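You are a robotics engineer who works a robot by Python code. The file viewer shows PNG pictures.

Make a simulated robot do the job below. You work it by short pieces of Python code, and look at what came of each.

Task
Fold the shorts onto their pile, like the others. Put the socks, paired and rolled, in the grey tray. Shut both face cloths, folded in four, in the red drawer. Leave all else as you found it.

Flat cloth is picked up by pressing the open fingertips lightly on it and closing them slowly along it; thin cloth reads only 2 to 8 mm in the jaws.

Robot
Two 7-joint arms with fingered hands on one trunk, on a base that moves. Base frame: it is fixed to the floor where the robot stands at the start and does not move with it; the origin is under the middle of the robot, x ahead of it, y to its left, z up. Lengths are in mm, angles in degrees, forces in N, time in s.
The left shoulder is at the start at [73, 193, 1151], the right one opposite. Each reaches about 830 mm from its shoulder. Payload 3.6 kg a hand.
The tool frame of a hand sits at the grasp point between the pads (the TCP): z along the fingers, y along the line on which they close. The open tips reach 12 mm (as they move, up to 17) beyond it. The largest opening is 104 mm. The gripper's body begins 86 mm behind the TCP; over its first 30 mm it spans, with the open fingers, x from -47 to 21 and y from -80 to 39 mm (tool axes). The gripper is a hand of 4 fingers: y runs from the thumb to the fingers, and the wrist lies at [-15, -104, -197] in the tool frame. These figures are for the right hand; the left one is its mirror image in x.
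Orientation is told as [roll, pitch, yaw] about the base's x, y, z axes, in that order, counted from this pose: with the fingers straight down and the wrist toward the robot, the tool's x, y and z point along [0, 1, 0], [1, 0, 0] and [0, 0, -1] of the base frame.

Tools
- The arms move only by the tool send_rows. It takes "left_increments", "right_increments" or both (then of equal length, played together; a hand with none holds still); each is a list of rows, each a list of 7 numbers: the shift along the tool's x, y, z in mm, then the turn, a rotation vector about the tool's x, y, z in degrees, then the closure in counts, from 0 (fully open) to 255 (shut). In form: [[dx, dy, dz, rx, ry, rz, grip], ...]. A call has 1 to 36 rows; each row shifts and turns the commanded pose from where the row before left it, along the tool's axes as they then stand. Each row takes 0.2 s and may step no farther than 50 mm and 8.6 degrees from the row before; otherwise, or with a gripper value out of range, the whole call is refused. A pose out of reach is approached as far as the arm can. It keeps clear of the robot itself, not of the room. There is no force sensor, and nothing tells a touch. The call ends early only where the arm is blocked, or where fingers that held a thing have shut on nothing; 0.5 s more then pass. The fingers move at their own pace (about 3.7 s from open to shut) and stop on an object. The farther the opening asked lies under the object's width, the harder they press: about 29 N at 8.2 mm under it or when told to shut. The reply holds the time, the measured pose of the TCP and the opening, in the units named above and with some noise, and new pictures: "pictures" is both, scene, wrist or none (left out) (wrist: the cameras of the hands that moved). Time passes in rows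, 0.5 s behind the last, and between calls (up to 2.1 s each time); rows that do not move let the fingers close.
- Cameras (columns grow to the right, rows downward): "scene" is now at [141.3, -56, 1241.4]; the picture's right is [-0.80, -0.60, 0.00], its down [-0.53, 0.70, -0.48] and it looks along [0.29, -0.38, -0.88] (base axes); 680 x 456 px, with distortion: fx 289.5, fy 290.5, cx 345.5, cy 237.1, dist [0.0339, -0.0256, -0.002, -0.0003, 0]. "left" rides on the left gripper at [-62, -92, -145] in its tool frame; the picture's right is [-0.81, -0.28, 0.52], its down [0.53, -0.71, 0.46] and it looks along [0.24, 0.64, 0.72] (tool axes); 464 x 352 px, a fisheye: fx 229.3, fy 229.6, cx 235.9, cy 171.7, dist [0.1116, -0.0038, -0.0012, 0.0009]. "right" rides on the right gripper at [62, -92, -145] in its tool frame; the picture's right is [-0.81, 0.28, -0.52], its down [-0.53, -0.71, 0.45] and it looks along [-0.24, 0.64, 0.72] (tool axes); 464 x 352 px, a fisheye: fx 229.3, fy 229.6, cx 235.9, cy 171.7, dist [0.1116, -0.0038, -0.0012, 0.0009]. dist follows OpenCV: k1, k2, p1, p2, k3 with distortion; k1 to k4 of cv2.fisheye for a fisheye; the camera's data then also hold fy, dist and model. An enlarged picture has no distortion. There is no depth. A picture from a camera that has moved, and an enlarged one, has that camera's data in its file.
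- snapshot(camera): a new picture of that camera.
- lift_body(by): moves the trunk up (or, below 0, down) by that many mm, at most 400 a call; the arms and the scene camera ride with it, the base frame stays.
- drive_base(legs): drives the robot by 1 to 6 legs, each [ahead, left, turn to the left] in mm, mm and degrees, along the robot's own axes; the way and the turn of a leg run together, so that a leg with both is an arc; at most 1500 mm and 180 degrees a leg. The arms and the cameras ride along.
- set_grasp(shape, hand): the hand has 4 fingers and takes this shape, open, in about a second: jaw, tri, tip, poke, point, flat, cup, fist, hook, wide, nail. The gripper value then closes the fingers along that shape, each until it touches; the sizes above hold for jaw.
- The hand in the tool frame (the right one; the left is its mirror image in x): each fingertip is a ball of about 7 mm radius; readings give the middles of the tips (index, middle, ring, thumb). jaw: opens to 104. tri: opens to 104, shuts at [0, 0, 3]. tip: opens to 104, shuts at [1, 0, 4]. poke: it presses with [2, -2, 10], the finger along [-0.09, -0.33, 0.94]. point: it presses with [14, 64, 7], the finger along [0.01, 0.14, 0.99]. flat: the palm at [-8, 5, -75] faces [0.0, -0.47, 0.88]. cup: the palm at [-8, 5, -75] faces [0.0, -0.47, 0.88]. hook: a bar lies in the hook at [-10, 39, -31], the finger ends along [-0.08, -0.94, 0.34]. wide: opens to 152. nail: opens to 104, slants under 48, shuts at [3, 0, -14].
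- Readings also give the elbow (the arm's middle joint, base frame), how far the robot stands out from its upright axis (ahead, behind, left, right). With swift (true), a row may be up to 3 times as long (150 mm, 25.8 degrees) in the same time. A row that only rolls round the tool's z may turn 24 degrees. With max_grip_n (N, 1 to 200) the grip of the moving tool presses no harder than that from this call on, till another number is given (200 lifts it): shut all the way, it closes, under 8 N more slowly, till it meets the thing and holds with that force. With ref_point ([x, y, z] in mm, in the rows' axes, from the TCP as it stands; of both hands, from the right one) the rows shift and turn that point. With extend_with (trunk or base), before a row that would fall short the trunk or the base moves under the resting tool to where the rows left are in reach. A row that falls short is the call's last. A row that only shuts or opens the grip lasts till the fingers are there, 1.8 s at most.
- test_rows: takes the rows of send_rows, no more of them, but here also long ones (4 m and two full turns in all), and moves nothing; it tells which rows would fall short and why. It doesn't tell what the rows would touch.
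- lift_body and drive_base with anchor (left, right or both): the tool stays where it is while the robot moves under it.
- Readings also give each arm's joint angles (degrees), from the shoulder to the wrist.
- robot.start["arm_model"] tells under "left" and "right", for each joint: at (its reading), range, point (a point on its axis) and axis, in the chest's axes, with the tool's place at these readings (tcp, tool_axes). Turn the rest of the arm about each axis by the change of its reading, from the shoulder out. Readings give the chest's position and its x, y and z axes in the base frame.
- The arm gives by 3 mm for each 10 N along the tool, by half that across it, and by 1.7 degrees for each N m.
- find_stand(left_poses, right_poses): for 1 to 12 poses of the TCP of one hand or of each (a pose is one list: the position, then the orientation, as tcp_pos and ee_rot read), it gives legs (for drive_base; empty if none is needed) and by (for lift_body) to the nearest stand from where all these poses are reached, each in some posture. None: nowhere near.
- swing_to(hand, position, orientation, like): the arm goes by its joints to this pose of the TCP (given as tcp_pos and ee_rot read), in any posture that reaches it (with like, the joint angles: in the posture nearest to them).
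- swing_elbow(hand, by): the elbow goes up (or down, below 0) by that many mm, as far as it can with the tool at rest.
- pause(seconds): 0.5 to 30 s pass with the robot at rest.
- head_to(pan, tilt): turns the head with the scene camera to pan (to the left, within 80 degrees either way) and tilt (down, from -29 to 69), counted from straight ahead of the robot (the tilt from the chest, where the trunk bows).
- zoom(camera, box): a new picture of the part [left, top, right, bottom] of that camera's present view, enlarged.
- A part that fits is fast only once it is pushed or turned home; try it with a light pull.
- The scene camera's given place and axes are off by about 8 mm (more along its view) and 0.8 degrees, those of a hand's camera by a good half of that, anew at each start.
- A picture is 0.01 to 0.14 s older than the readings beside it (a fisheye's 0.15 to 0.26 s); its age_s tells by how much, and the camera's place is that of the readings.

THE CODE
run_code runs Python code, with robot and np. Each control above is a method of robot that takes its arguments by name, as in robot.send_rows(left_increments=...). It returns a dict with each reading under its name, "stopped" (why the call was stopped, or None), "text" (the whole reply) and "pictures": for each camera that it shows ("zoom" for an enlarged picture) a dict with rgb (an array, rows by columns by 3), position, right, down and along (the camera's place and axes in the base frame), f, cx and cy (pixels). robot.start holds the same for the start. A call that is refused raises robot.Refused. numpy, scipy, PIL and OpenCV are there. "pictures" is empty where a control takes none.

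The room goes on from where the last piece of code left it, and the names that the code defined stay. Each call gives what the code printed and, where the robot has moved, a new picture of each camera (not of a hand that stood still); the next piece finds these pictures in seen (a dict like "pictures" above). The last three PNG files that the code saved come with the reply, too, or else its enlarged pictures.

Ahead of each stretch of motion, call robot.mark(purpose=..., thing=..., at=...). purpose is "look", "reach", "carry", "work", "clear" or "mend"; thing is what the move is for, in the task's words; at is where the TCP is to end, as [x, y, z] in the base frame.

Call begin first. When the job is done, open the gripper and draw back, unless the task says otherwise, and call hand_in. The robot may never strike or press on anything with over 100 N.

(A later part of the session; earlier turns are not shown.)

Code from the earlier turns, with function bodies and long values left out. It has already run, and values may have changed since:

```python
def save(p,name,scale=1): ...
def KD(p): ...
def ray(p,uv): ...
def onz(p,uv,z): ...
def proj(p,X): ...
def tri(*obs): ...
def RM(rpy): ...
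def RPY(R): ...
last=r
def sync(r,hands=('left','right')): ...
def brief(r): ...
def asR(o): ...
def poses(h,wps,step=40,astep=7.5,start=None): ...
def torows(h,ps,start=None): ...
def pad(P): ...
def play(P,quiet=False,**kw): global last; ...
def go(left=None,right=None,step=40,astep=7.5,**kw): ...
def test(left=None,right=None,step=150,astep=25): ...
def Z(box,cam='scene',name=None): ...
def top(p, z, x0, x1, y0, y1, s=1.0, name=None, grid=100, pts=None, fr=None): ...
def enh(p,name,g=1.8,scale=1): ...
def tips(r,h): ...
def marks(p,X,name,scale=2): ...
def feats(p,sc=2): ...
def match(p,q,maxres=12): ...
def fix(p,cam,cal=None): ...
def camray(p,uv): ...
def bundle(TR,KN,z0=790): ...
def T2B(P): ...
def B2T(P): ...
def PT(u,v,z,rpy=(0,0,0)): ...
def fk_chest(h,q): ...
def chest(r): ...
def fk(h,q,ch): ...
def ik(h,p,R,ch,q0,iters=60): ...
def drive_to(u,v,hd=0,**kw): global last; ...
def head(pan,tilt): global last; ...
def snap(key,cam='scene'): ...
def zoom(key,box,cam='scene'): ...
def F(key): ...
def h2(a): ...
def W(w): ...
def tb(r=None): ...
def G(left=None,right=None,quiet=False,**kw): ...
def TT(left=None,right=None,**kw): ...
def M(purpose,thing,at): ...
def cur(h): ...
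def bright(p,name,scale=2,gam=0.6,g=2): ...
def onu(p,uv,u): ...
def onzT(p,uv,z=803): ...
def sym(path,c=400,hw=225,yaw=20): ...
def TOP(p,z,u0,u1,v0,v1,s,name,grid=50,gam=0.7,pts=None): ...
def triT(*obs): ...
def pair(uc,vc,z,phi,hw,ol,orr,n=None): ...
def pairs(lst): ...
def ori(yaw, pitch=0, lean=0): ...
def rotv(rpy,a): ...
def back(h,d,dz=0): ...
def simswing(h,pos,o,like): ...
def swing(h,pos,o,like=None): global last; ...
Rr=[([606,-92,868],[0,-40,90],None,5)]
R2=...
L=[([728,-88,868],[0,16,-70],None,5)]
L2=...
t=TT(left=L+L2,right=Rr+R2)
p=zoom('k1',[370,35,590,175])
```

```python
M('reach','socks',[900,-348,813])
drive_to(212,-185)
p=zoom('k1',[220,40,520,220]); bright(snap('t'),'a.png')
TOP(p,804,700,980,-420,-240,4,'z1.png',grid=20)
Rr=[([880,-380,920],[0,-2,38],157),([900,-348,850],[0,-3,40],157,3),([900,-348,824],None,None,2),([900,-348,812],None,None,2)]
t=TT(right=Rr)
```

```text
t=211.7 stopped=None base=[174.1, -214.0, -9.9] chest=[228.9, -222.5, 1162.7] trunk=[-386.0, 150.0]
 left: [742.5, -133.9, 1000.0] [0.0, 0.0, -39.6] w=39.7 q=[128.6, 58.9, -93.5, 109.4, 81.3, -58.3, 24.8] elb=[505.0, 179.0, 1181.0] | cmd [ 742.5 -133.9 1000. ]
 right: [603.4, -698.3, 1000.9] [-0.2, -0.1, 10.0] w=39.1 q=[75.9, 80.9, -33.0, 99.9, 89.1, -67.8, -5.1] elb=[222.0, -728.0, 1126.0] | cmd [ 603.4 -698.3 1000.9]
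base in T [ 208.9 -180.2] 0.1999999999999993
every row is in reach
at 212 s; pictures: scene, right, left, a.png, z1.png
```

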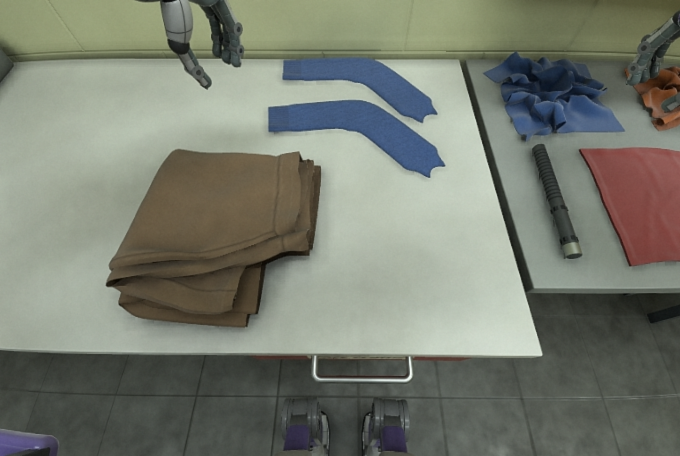

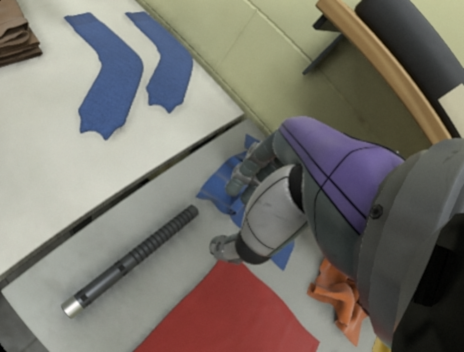

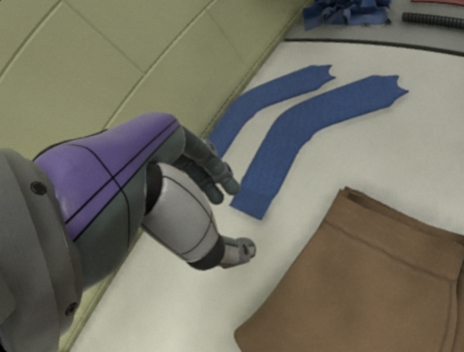

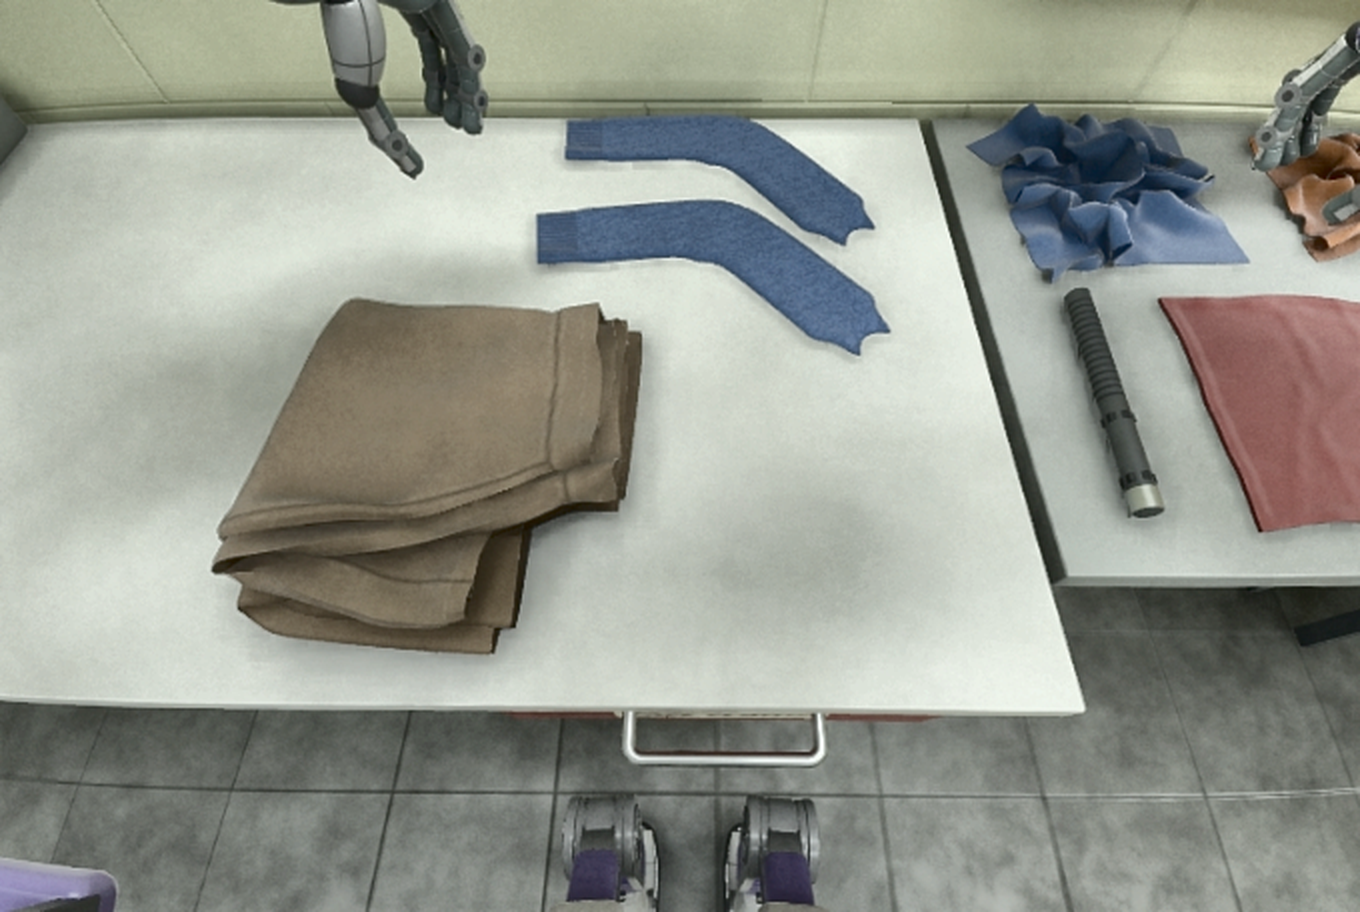

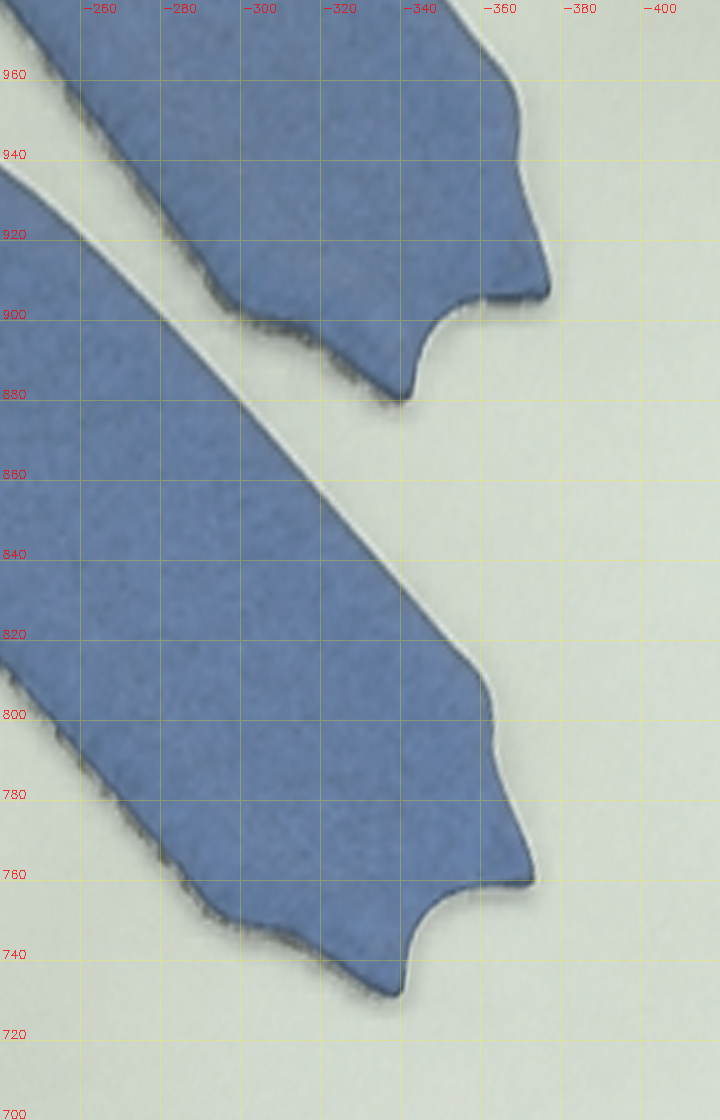

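```python
G(right=Rr)
bright(zoom('t',[130,110,320,290],'right'),'z1.png',1.5)
d=np.array([np.cos(np.radians(40)),np.sin(np.radians(40)),0])
G(right=[(np.array([900,-348,812])+14*d,[0,-6,40],255,6),(None,None,255,1)])
bright(zoom('t',[130,110,320,290],'right'),'z2.png',1.5)
M('carry','socks',[770,-335,870])
G(right=[(cur('right')+[0,0,25],None,None,2),([870,-320,920],[0,0,42],None,4),([790,-315,900],[0,0,45],None,4),([768,-335,860],[0,0,45],None,3)])
bright(zoom('t',[220,40,520,220]),'z3.png')
```

```text
t=214.7 stop=None base=[ 209.  -180.4] hd=0.2 chestz=1162.6
 left: [ 754.5   -2.7 1000.2] [  0.    0.  -29.5] w=39.7 g=157 cmd=[ 754.5   -1.6 1000. ] lowtip=988.8 q=[129, 59, -94, 109, 81, -58, 25]
 right: [ 899.8 -348.2  813.7] [ 0.1 -2.8 39.9] w=39.4 g=157 cmd=[ 900. -348.  812.] lowtip=802.5 q=[87, 26, -47, 53, 70, -56, -30]
t=216.6 stop=None base=[ 209.  -180.4] hd=0.2 chestz=1162.6
 left: [ 754.2   -2.8 1000.3] [  0.1   0.  -29.5] w=39.7 g=157 cmd=[ 754.5   -1.6 1000. ] lowtip=988.9 q=[129, 59, -94, 109, 81, -58, 25]
 right: [ 910.5 -339.9  814.6] [-0.1 -5.9 39.9] w=0.0 g=255 cmd=[ 910.7 -339.   812. ] lowtip=802.6 q=[87, 24, -46, 51, 71, -53, -32]
t=219.7 stop=None base=[ 209.  -180.4] hd=0.2 chestz=1163.1
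 left: [ 754.7   -2.8 1000. ] [  0.    0.  -29.5] w=39.7 g=157 cmd=[ 754.5   -1.6 1000. ] lowtip=988.6 q=[128, 59, -94, 109, 81, -58, 25]
 right: [ 767.6 -336.1  860.6] [-0.1  0.1 45.1] w=0.0 g=255 cmd=[ 768. -335.  860.] lowtip=850.0 q=[77, 46, -48, 99, 67, -65, -6]
at 220 s; pictures: scene, right, z1.png, z2.png, z3.png
```

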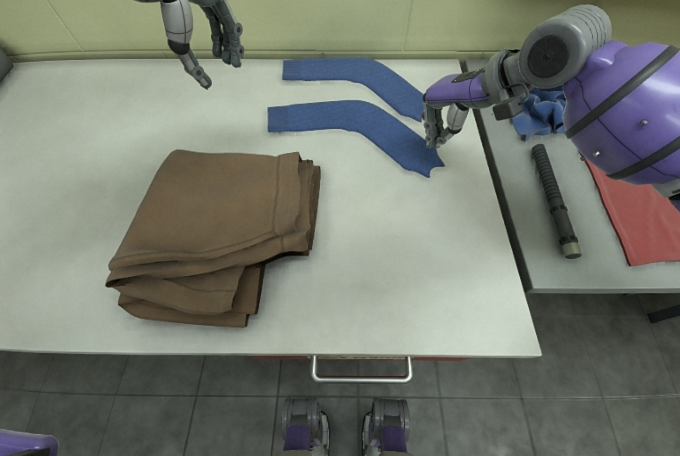

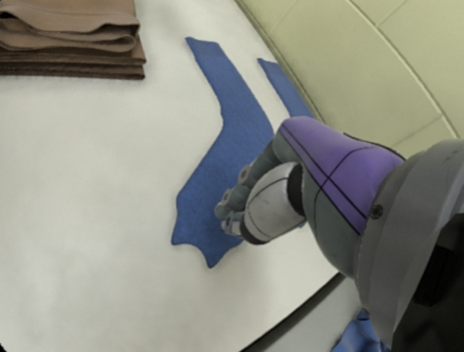

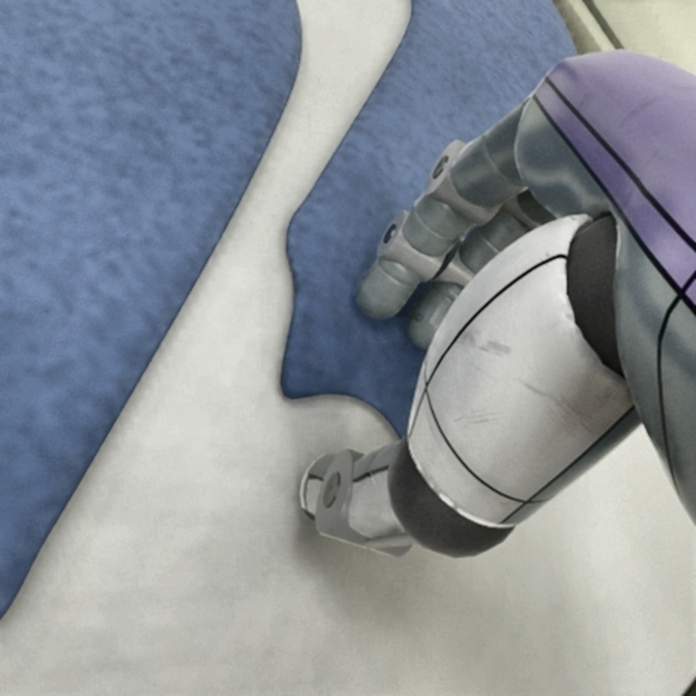

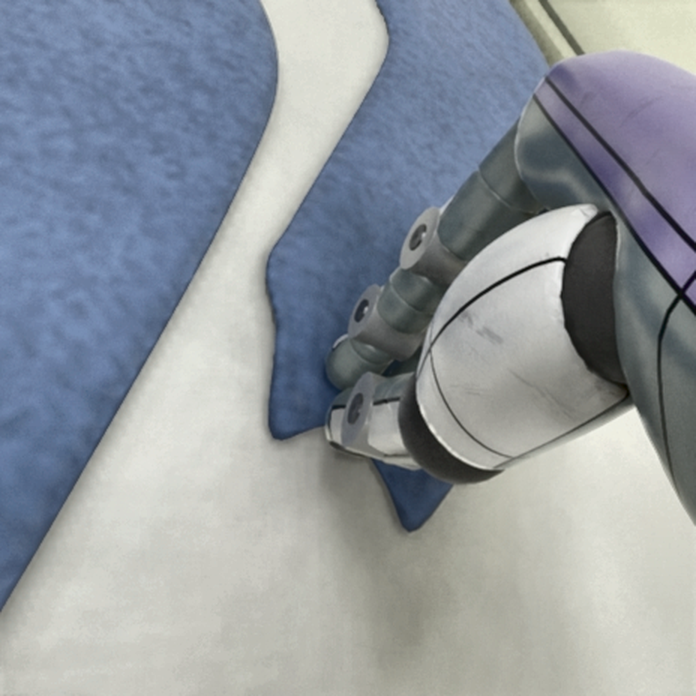

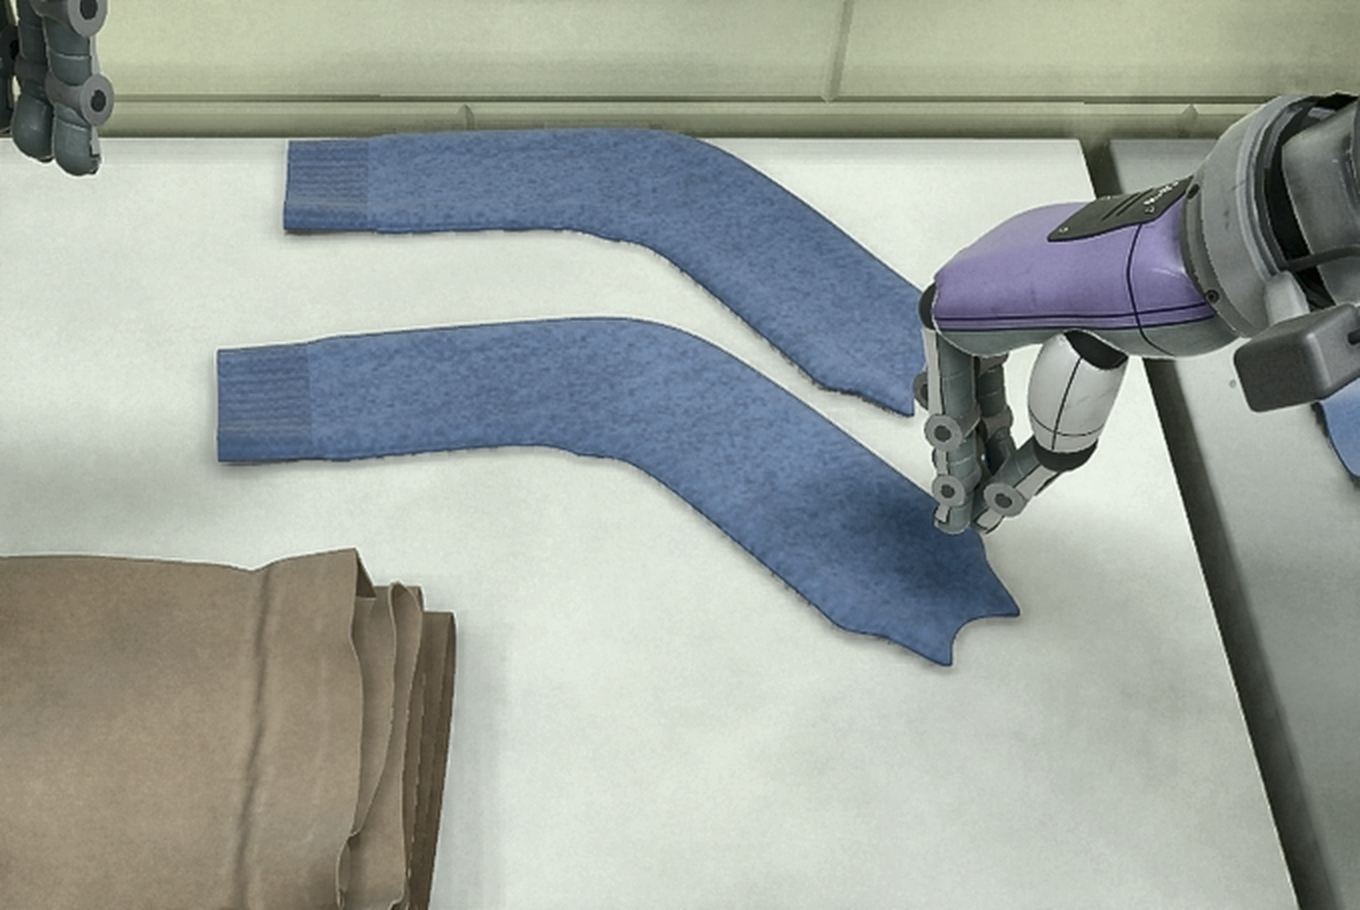

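```python
Rr=[([900,-335,870],[0,0,36],157,5),([928,-322,845],[0,0,36],157,3),([928,-322,824],None,None,2),([928,-322,813],None,None,2)]
t=TT(right=Rr)
if 'every row' in t['text']:
    M('mend','socks',[928,-322,813])
    G(right=Rr); print(B2T(tips(last,'right')))
    G(right=[(None,None,255,1)])
    bright(zoom('t',[130,110,320,290],'right'),'z2.png',1.5)
```

```text
every row is in reach
t=224.4 stop=None base=[ 209.  -180.4] hd=0.2 chestz=1163.1
 left: [ 754.6   -2.8 1000.1] [  0.    0.  -29.5] w=39.7 g=157 cmd=[ 754.5   -1.6 1000. ] lowtip=988.7 q=[128, 59, -94, 109, 81, -58, 25]
 right: [ 927.8 -322.3  814. ] [ 0.1  0.  36.1] w=40.6 g=157 cmd=[ 928. -322.  813.] lowtip=802.7 q=[94, 16, -48, 36, 66, -55, -30]
[[ 946.1 -301.6  810.6]
 [ 956.3 -314.9  809.7]
 [ 966.4 -328.7  815.1]
 [ 904.8 -339.3  811.2]]
t=226.9 stop=None base=[ 209.  -180.4] hd=0.2 chestz=1163.1
 left: [ 754.4   -2.8 1000.1] [  0.    0.  -29.5] w=39.7 g=157 cmd=[ 754.5   -1.6 1000. ] lowtip=988.7 q=[128, 59, -94, 109, 81, -58, 25]
 right: [ 927.3 -322.2  814.3] [ 0.   0.1 36.1] w=0.0 g=255 cmd=[ 928. -322.  813.] lowtip=802.7 q=[94, 16, -48, 37, 66, -55, -29]
at 227 s; pictures: scene, right, z2.png
```

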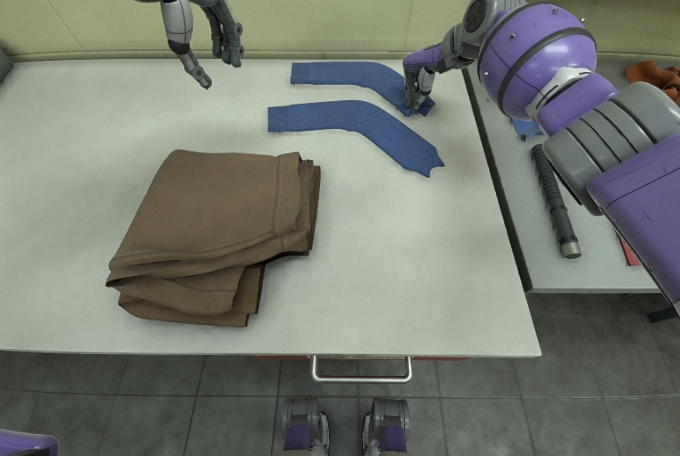

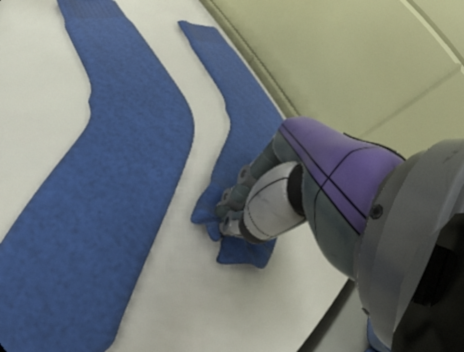

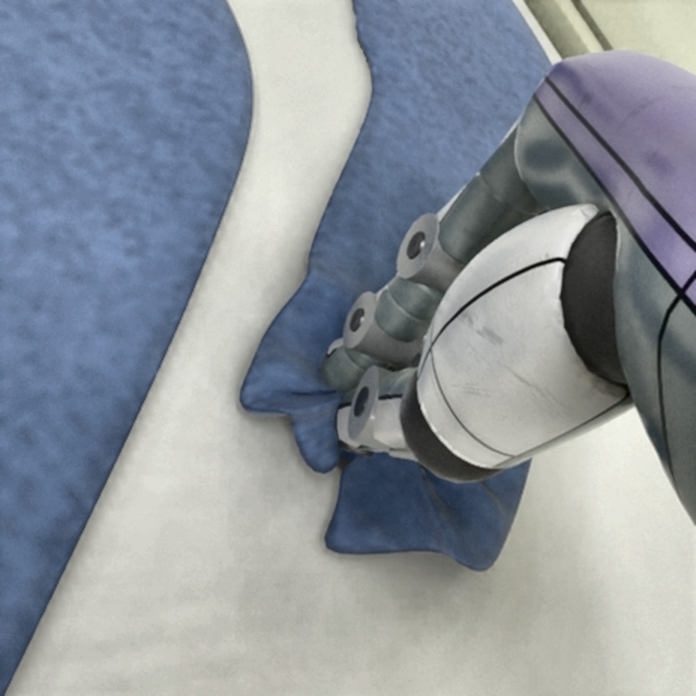

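```python
M('carry','socks',[795,-308,850])
G(right=[(cur('right')+[0,0,25],None,None,2),([890,-290,930],[0,0,40],None,4),([815,-285,915],[0,0,44],None,4),([795,-305,870],[0,0,44],None,3)])
bright(zoom('t',[220,40,520,220]),'z3.png');bright(snap('t','left'),'z1.png')
```

```text
t=230.0 stop=None base=[ 209.  -180.4] hd=0.2 chestz=1163.3
 left: [ 754.7   -2.8 1000.1] [  0.    0.  -29.5] w=39.7 g=157 cmd=[ 754.5   -1.6 1000. ] lowtip=988.7 q=[128, 59, -94, 109, 81, -58, 25]
 right: [ 794.2 -305.8  870.9] [ 0.2  0.2 44. ] w=0.0 g=255 cmd=[ 795. -305.  870.] lowtip=858.6 q=[81, 39, -49, 93, 64, -68, -4]
at 230 s; pictures: scene, right, z3.png, z1.png
```

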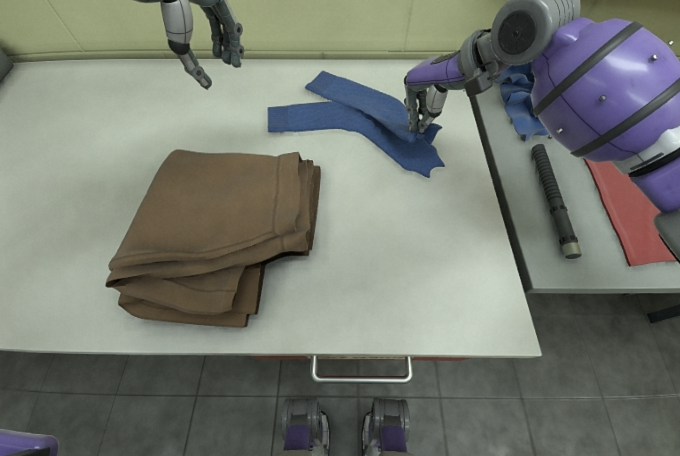

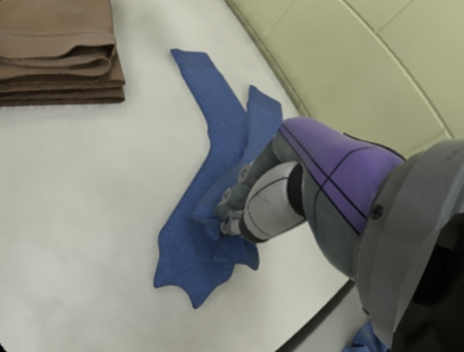

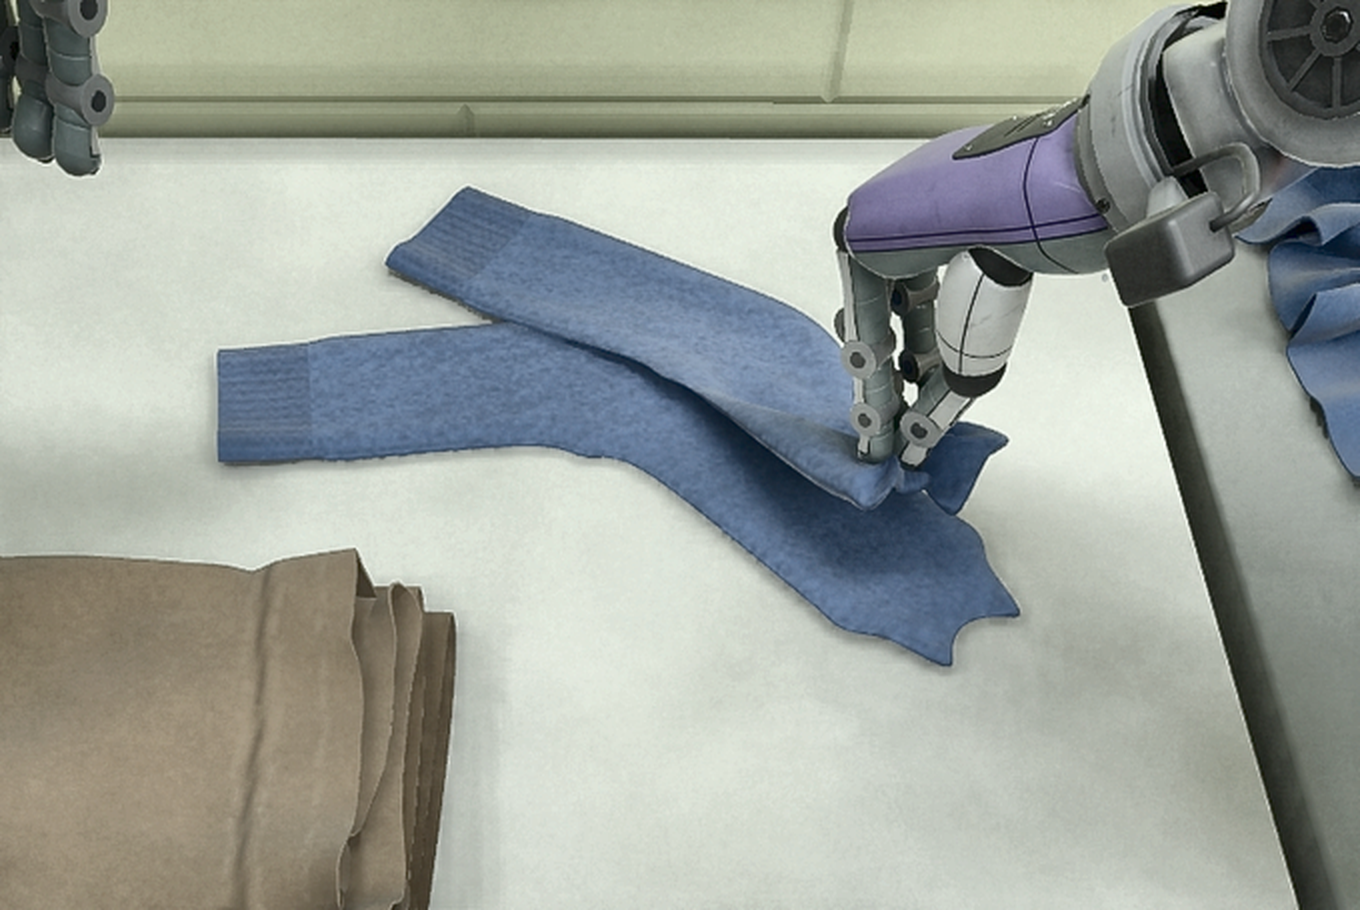

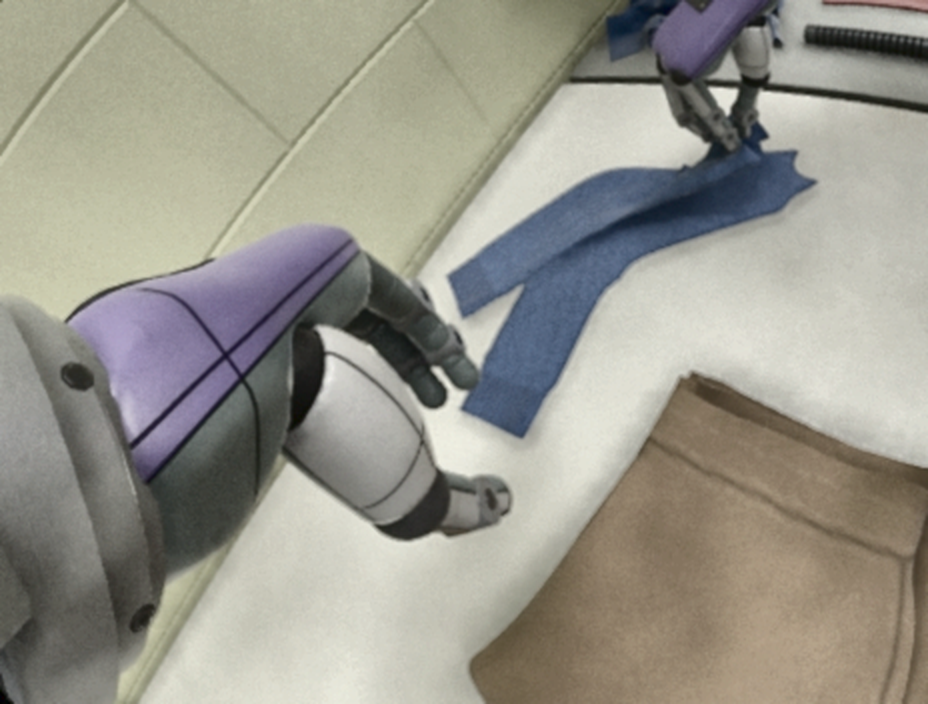

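```python
d=np.array([np.cos(np.radians(43)),np.sin(np.radians(43)),0]); N=np.array([753,-348,0.]); nx=np.array([-d[1],d[0],0])
def at(s,z,off=3): return N+s*d+off*nx+[0,0,z]
G(right=[(at(60,835),[0,0,43],None,2),(at(60,822),None,None,2),(at(50,822),None,100,8),(at(47,826),None,100,4)])
bright(zoom('t',[130,110,320,320],'right'),'z2.png',1.5);bright(zoom('t',[220,40,520,220]),'z3.png')
```

```text
t=233.6 stop=None base=[ 209.  -180.4] hd=0.2 chestz=1162.2
 left: [ 754.7   -2.8 1000. ] [  0.    0.  -29.5] w=39.7 g=157 cmd=[ 754.5   -1.6 1000. ] lowtip=988.6 q=[129, 59, -94, 109, 81, -58, 25]
 right: [ 784.8 -315.   826.3] [-0.   0.2 43.2] w=62.1 g=100 cmd=[ 785.3 -313.8  826. ] lowtip=814.7 q=[77, 40, -51, 93, 62, -62, -5]
at 234 s; pictures: scene, right, z2.png, z3.png
```

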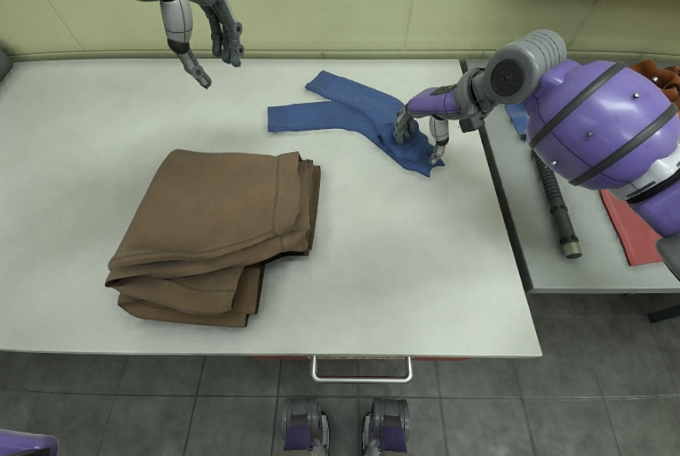

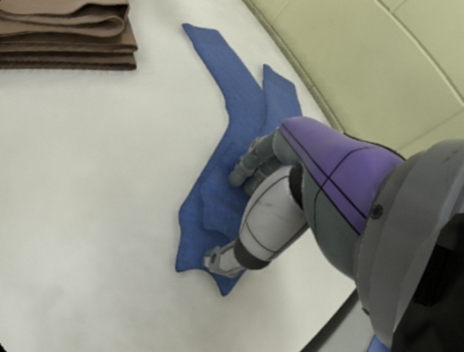

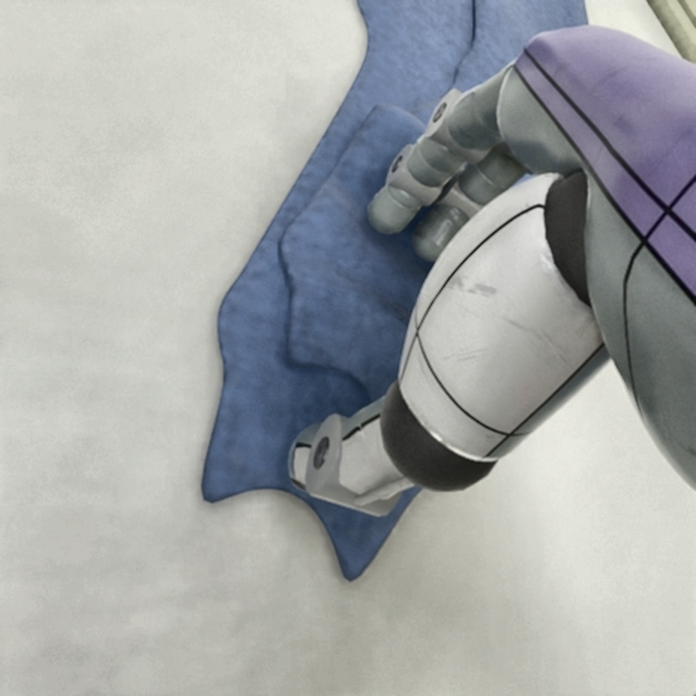

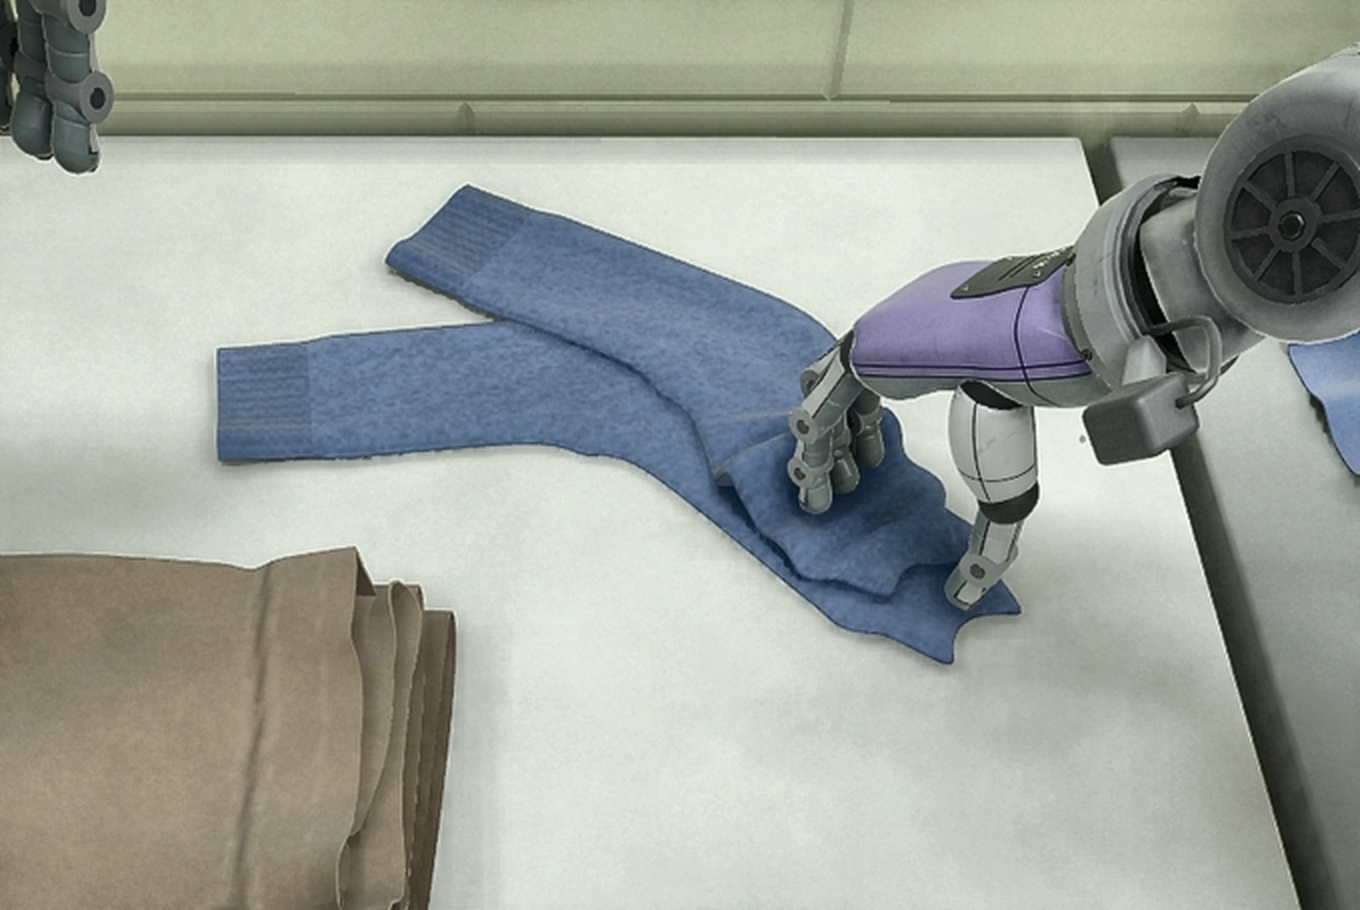

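```python
M('reach','socks',at(53,812.5))
G(right=[(at(53,822),[0,-1,43],None,1),(at(53,812.5),None,None,2)]); print(B2T(tips(last,'right')))
G(right=[(None,None,255,1),(None,None,255,2)])
bright(zoom('t',[130,110,320,320],'right'),'z1.png',1.5)
M('carry','socks',[820,-260,950])
G(right=[(at(53,840),None,None,2),([820,-260,950],[0,0,50],None,5)])
bright(zoom('t',[130,110,320,320],'right'),'z2.png',1.5);bright(zoom('t',[220,0,520,220]),'z3.png')
```

```text
t=234.5 stop=None base=[ 209.  -180.4] hd=0.2 chestz=1162.3
 left: [ 754.5   -2.8 1000.2] [  0.    0.  -29.5] w=39.7 g=157 cmd=[ 754.5   -1.6 1000. ] lowtip=988.8 q=[129, 59, -94, 109, 81, -58, 25]
 right: [ 790.1 -310.6  814.5] [-0.  -1.2 43.2] w=62.1 g=100 cmd=[ 789.7 -309.7  812.5] lowtip=803.9 q=[76, 40, -51, 91, 61, -59, -6]
[[ 813.6 -280.   812.3]
 [ 826.5 -291.9  812.2]
 [ 837.6 -304.   815.3]
 [ 760.6 -337.9  810.9]]
t=238.1 stop=None base=[ 209.  -180.4] hd=0.2 chestz=1162.2
 left: [ 754.4   -2.8 1000.2] [  0.    0.  -29.5] w=39.7 g=157 cmd=[ 754.5   -1.6 1000. ] lowtip=988.8 q=[129, 59, -94, 109, 81, -58, 25]
 right: [ 789.1 -309.8  815.3] [ 0.  -1.1 43.2] w=0.0 g=255 cmd=[ 789.7 -309.7  812.5] lowtip=803.8 q=[76, 40, -51, 91, 61, -59, -6]
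t=240.0 stop=None base=[ 209.  -180.4] hd=0.2 chestz=1162.2
 left: [ 754.7   -2.9 1000. ] [  0.1   0.  -29.6] w=39.7 g=157 cmd=[ 754.5   -1.6 1000. ] lowtip=988.6 q=[129, 59, -94, 109, 81, -58, 25]
 right: [ 819.5 -261.1  950.9] [-0.2  0.  50. ] w=0.0 g=255 cmd=[ 820. -260.  950.] lowtip=940.0 q=[94, 30, -49, 85, 69, -76, -8]
at 240 s; pictures: scene, right, z1.png, z2.png, z3.png
```

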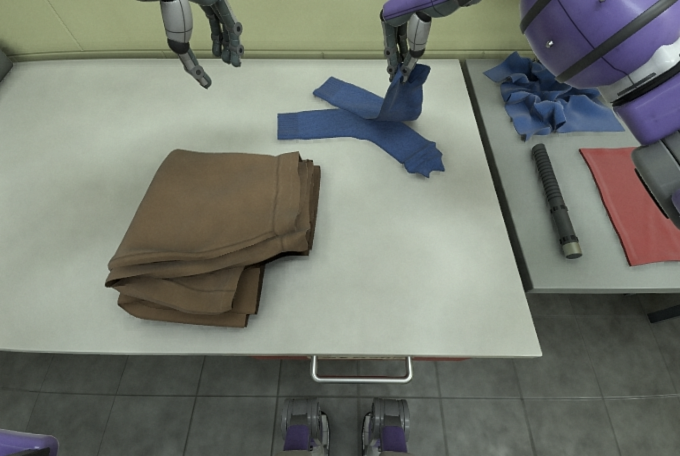

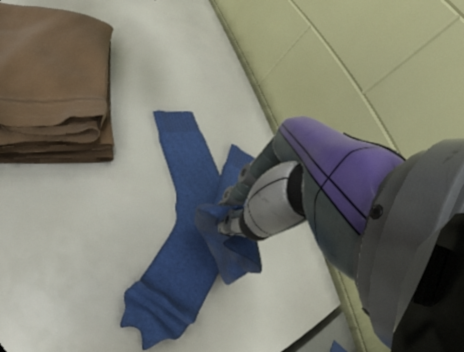

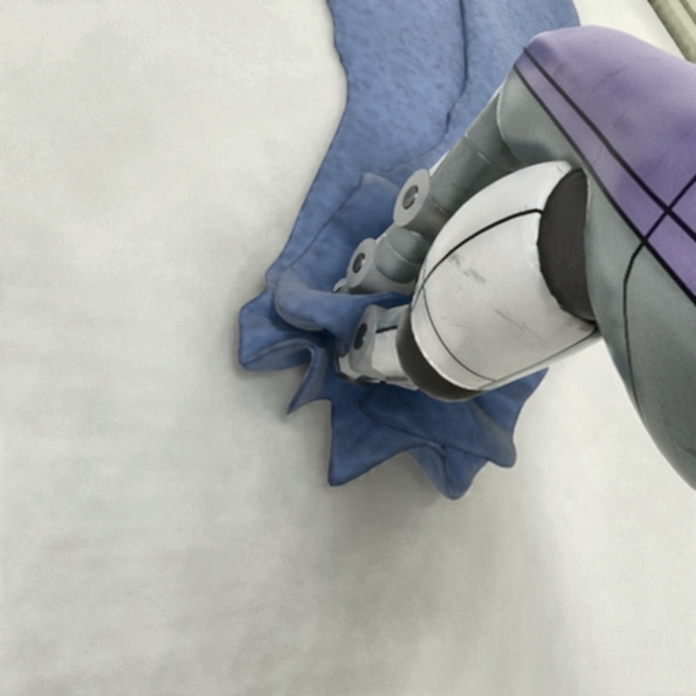

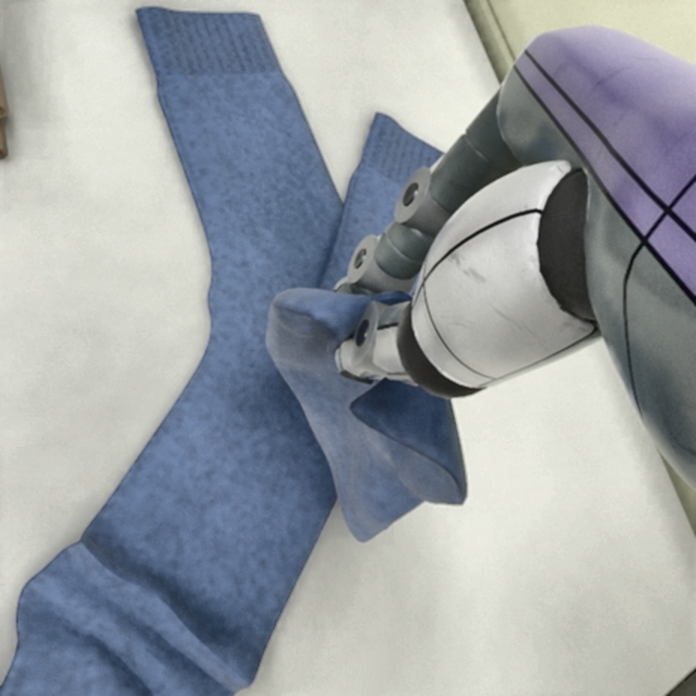

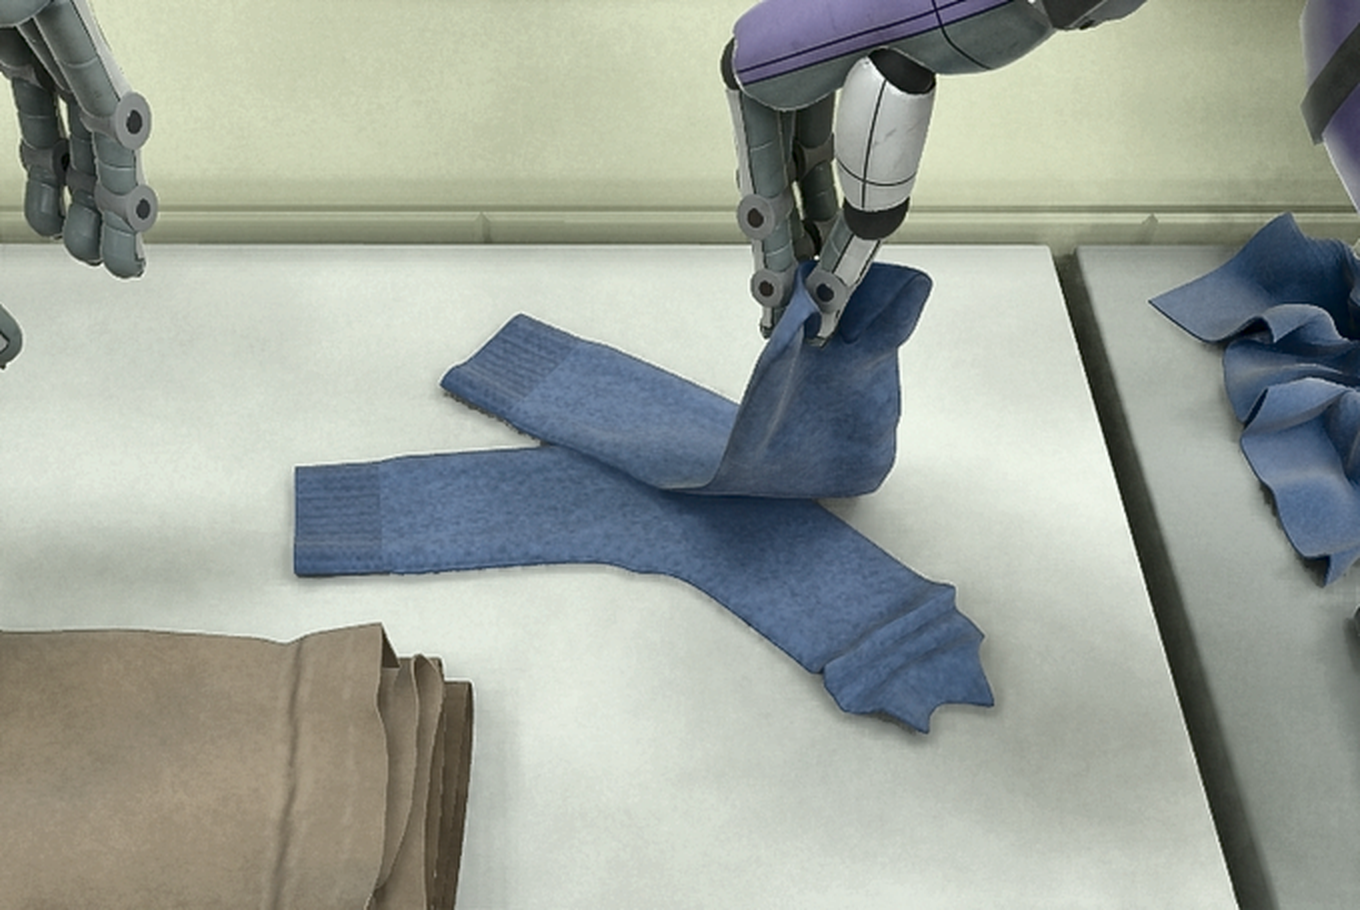

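```python
M('carry','socks',[715,-335,880])
G(right=[([770,-300,925],[0,0,46],None,3),([715,-335,880],[0,0,43],None,4)],left=[([860,-40,950],[0,0,-25],157,7)])
p=zoom('k1',[220,40,520,220]); bright(p,'z3.png')
TOP(p,805,680,1060,-420,20,2.2,'z1.png',grid=20)
```

```text
t=242.2 stop=None base=[ 209.  -180.4] hd=0.2 chestz=1160.6
 left: [860.1 -41.  950.6] [ -0.1   0.  -25. ] w=39.7 g=157 cmd=[860. -40. 950.] lowtip=939.2 q=[122, 40, -95, 82, 80, -52, 22]
 right: [ 715.1 -336.4  880.4] [ 0.1 -0.1 43.2] w=0.0 g=255 cmd=[ 715. -335.  880.] lowtip=869.5 q=[74, 53, -46, 114, 65, -67, 5]
at 242 s; pictures: scene, right, left, z3.png, z1.png
```

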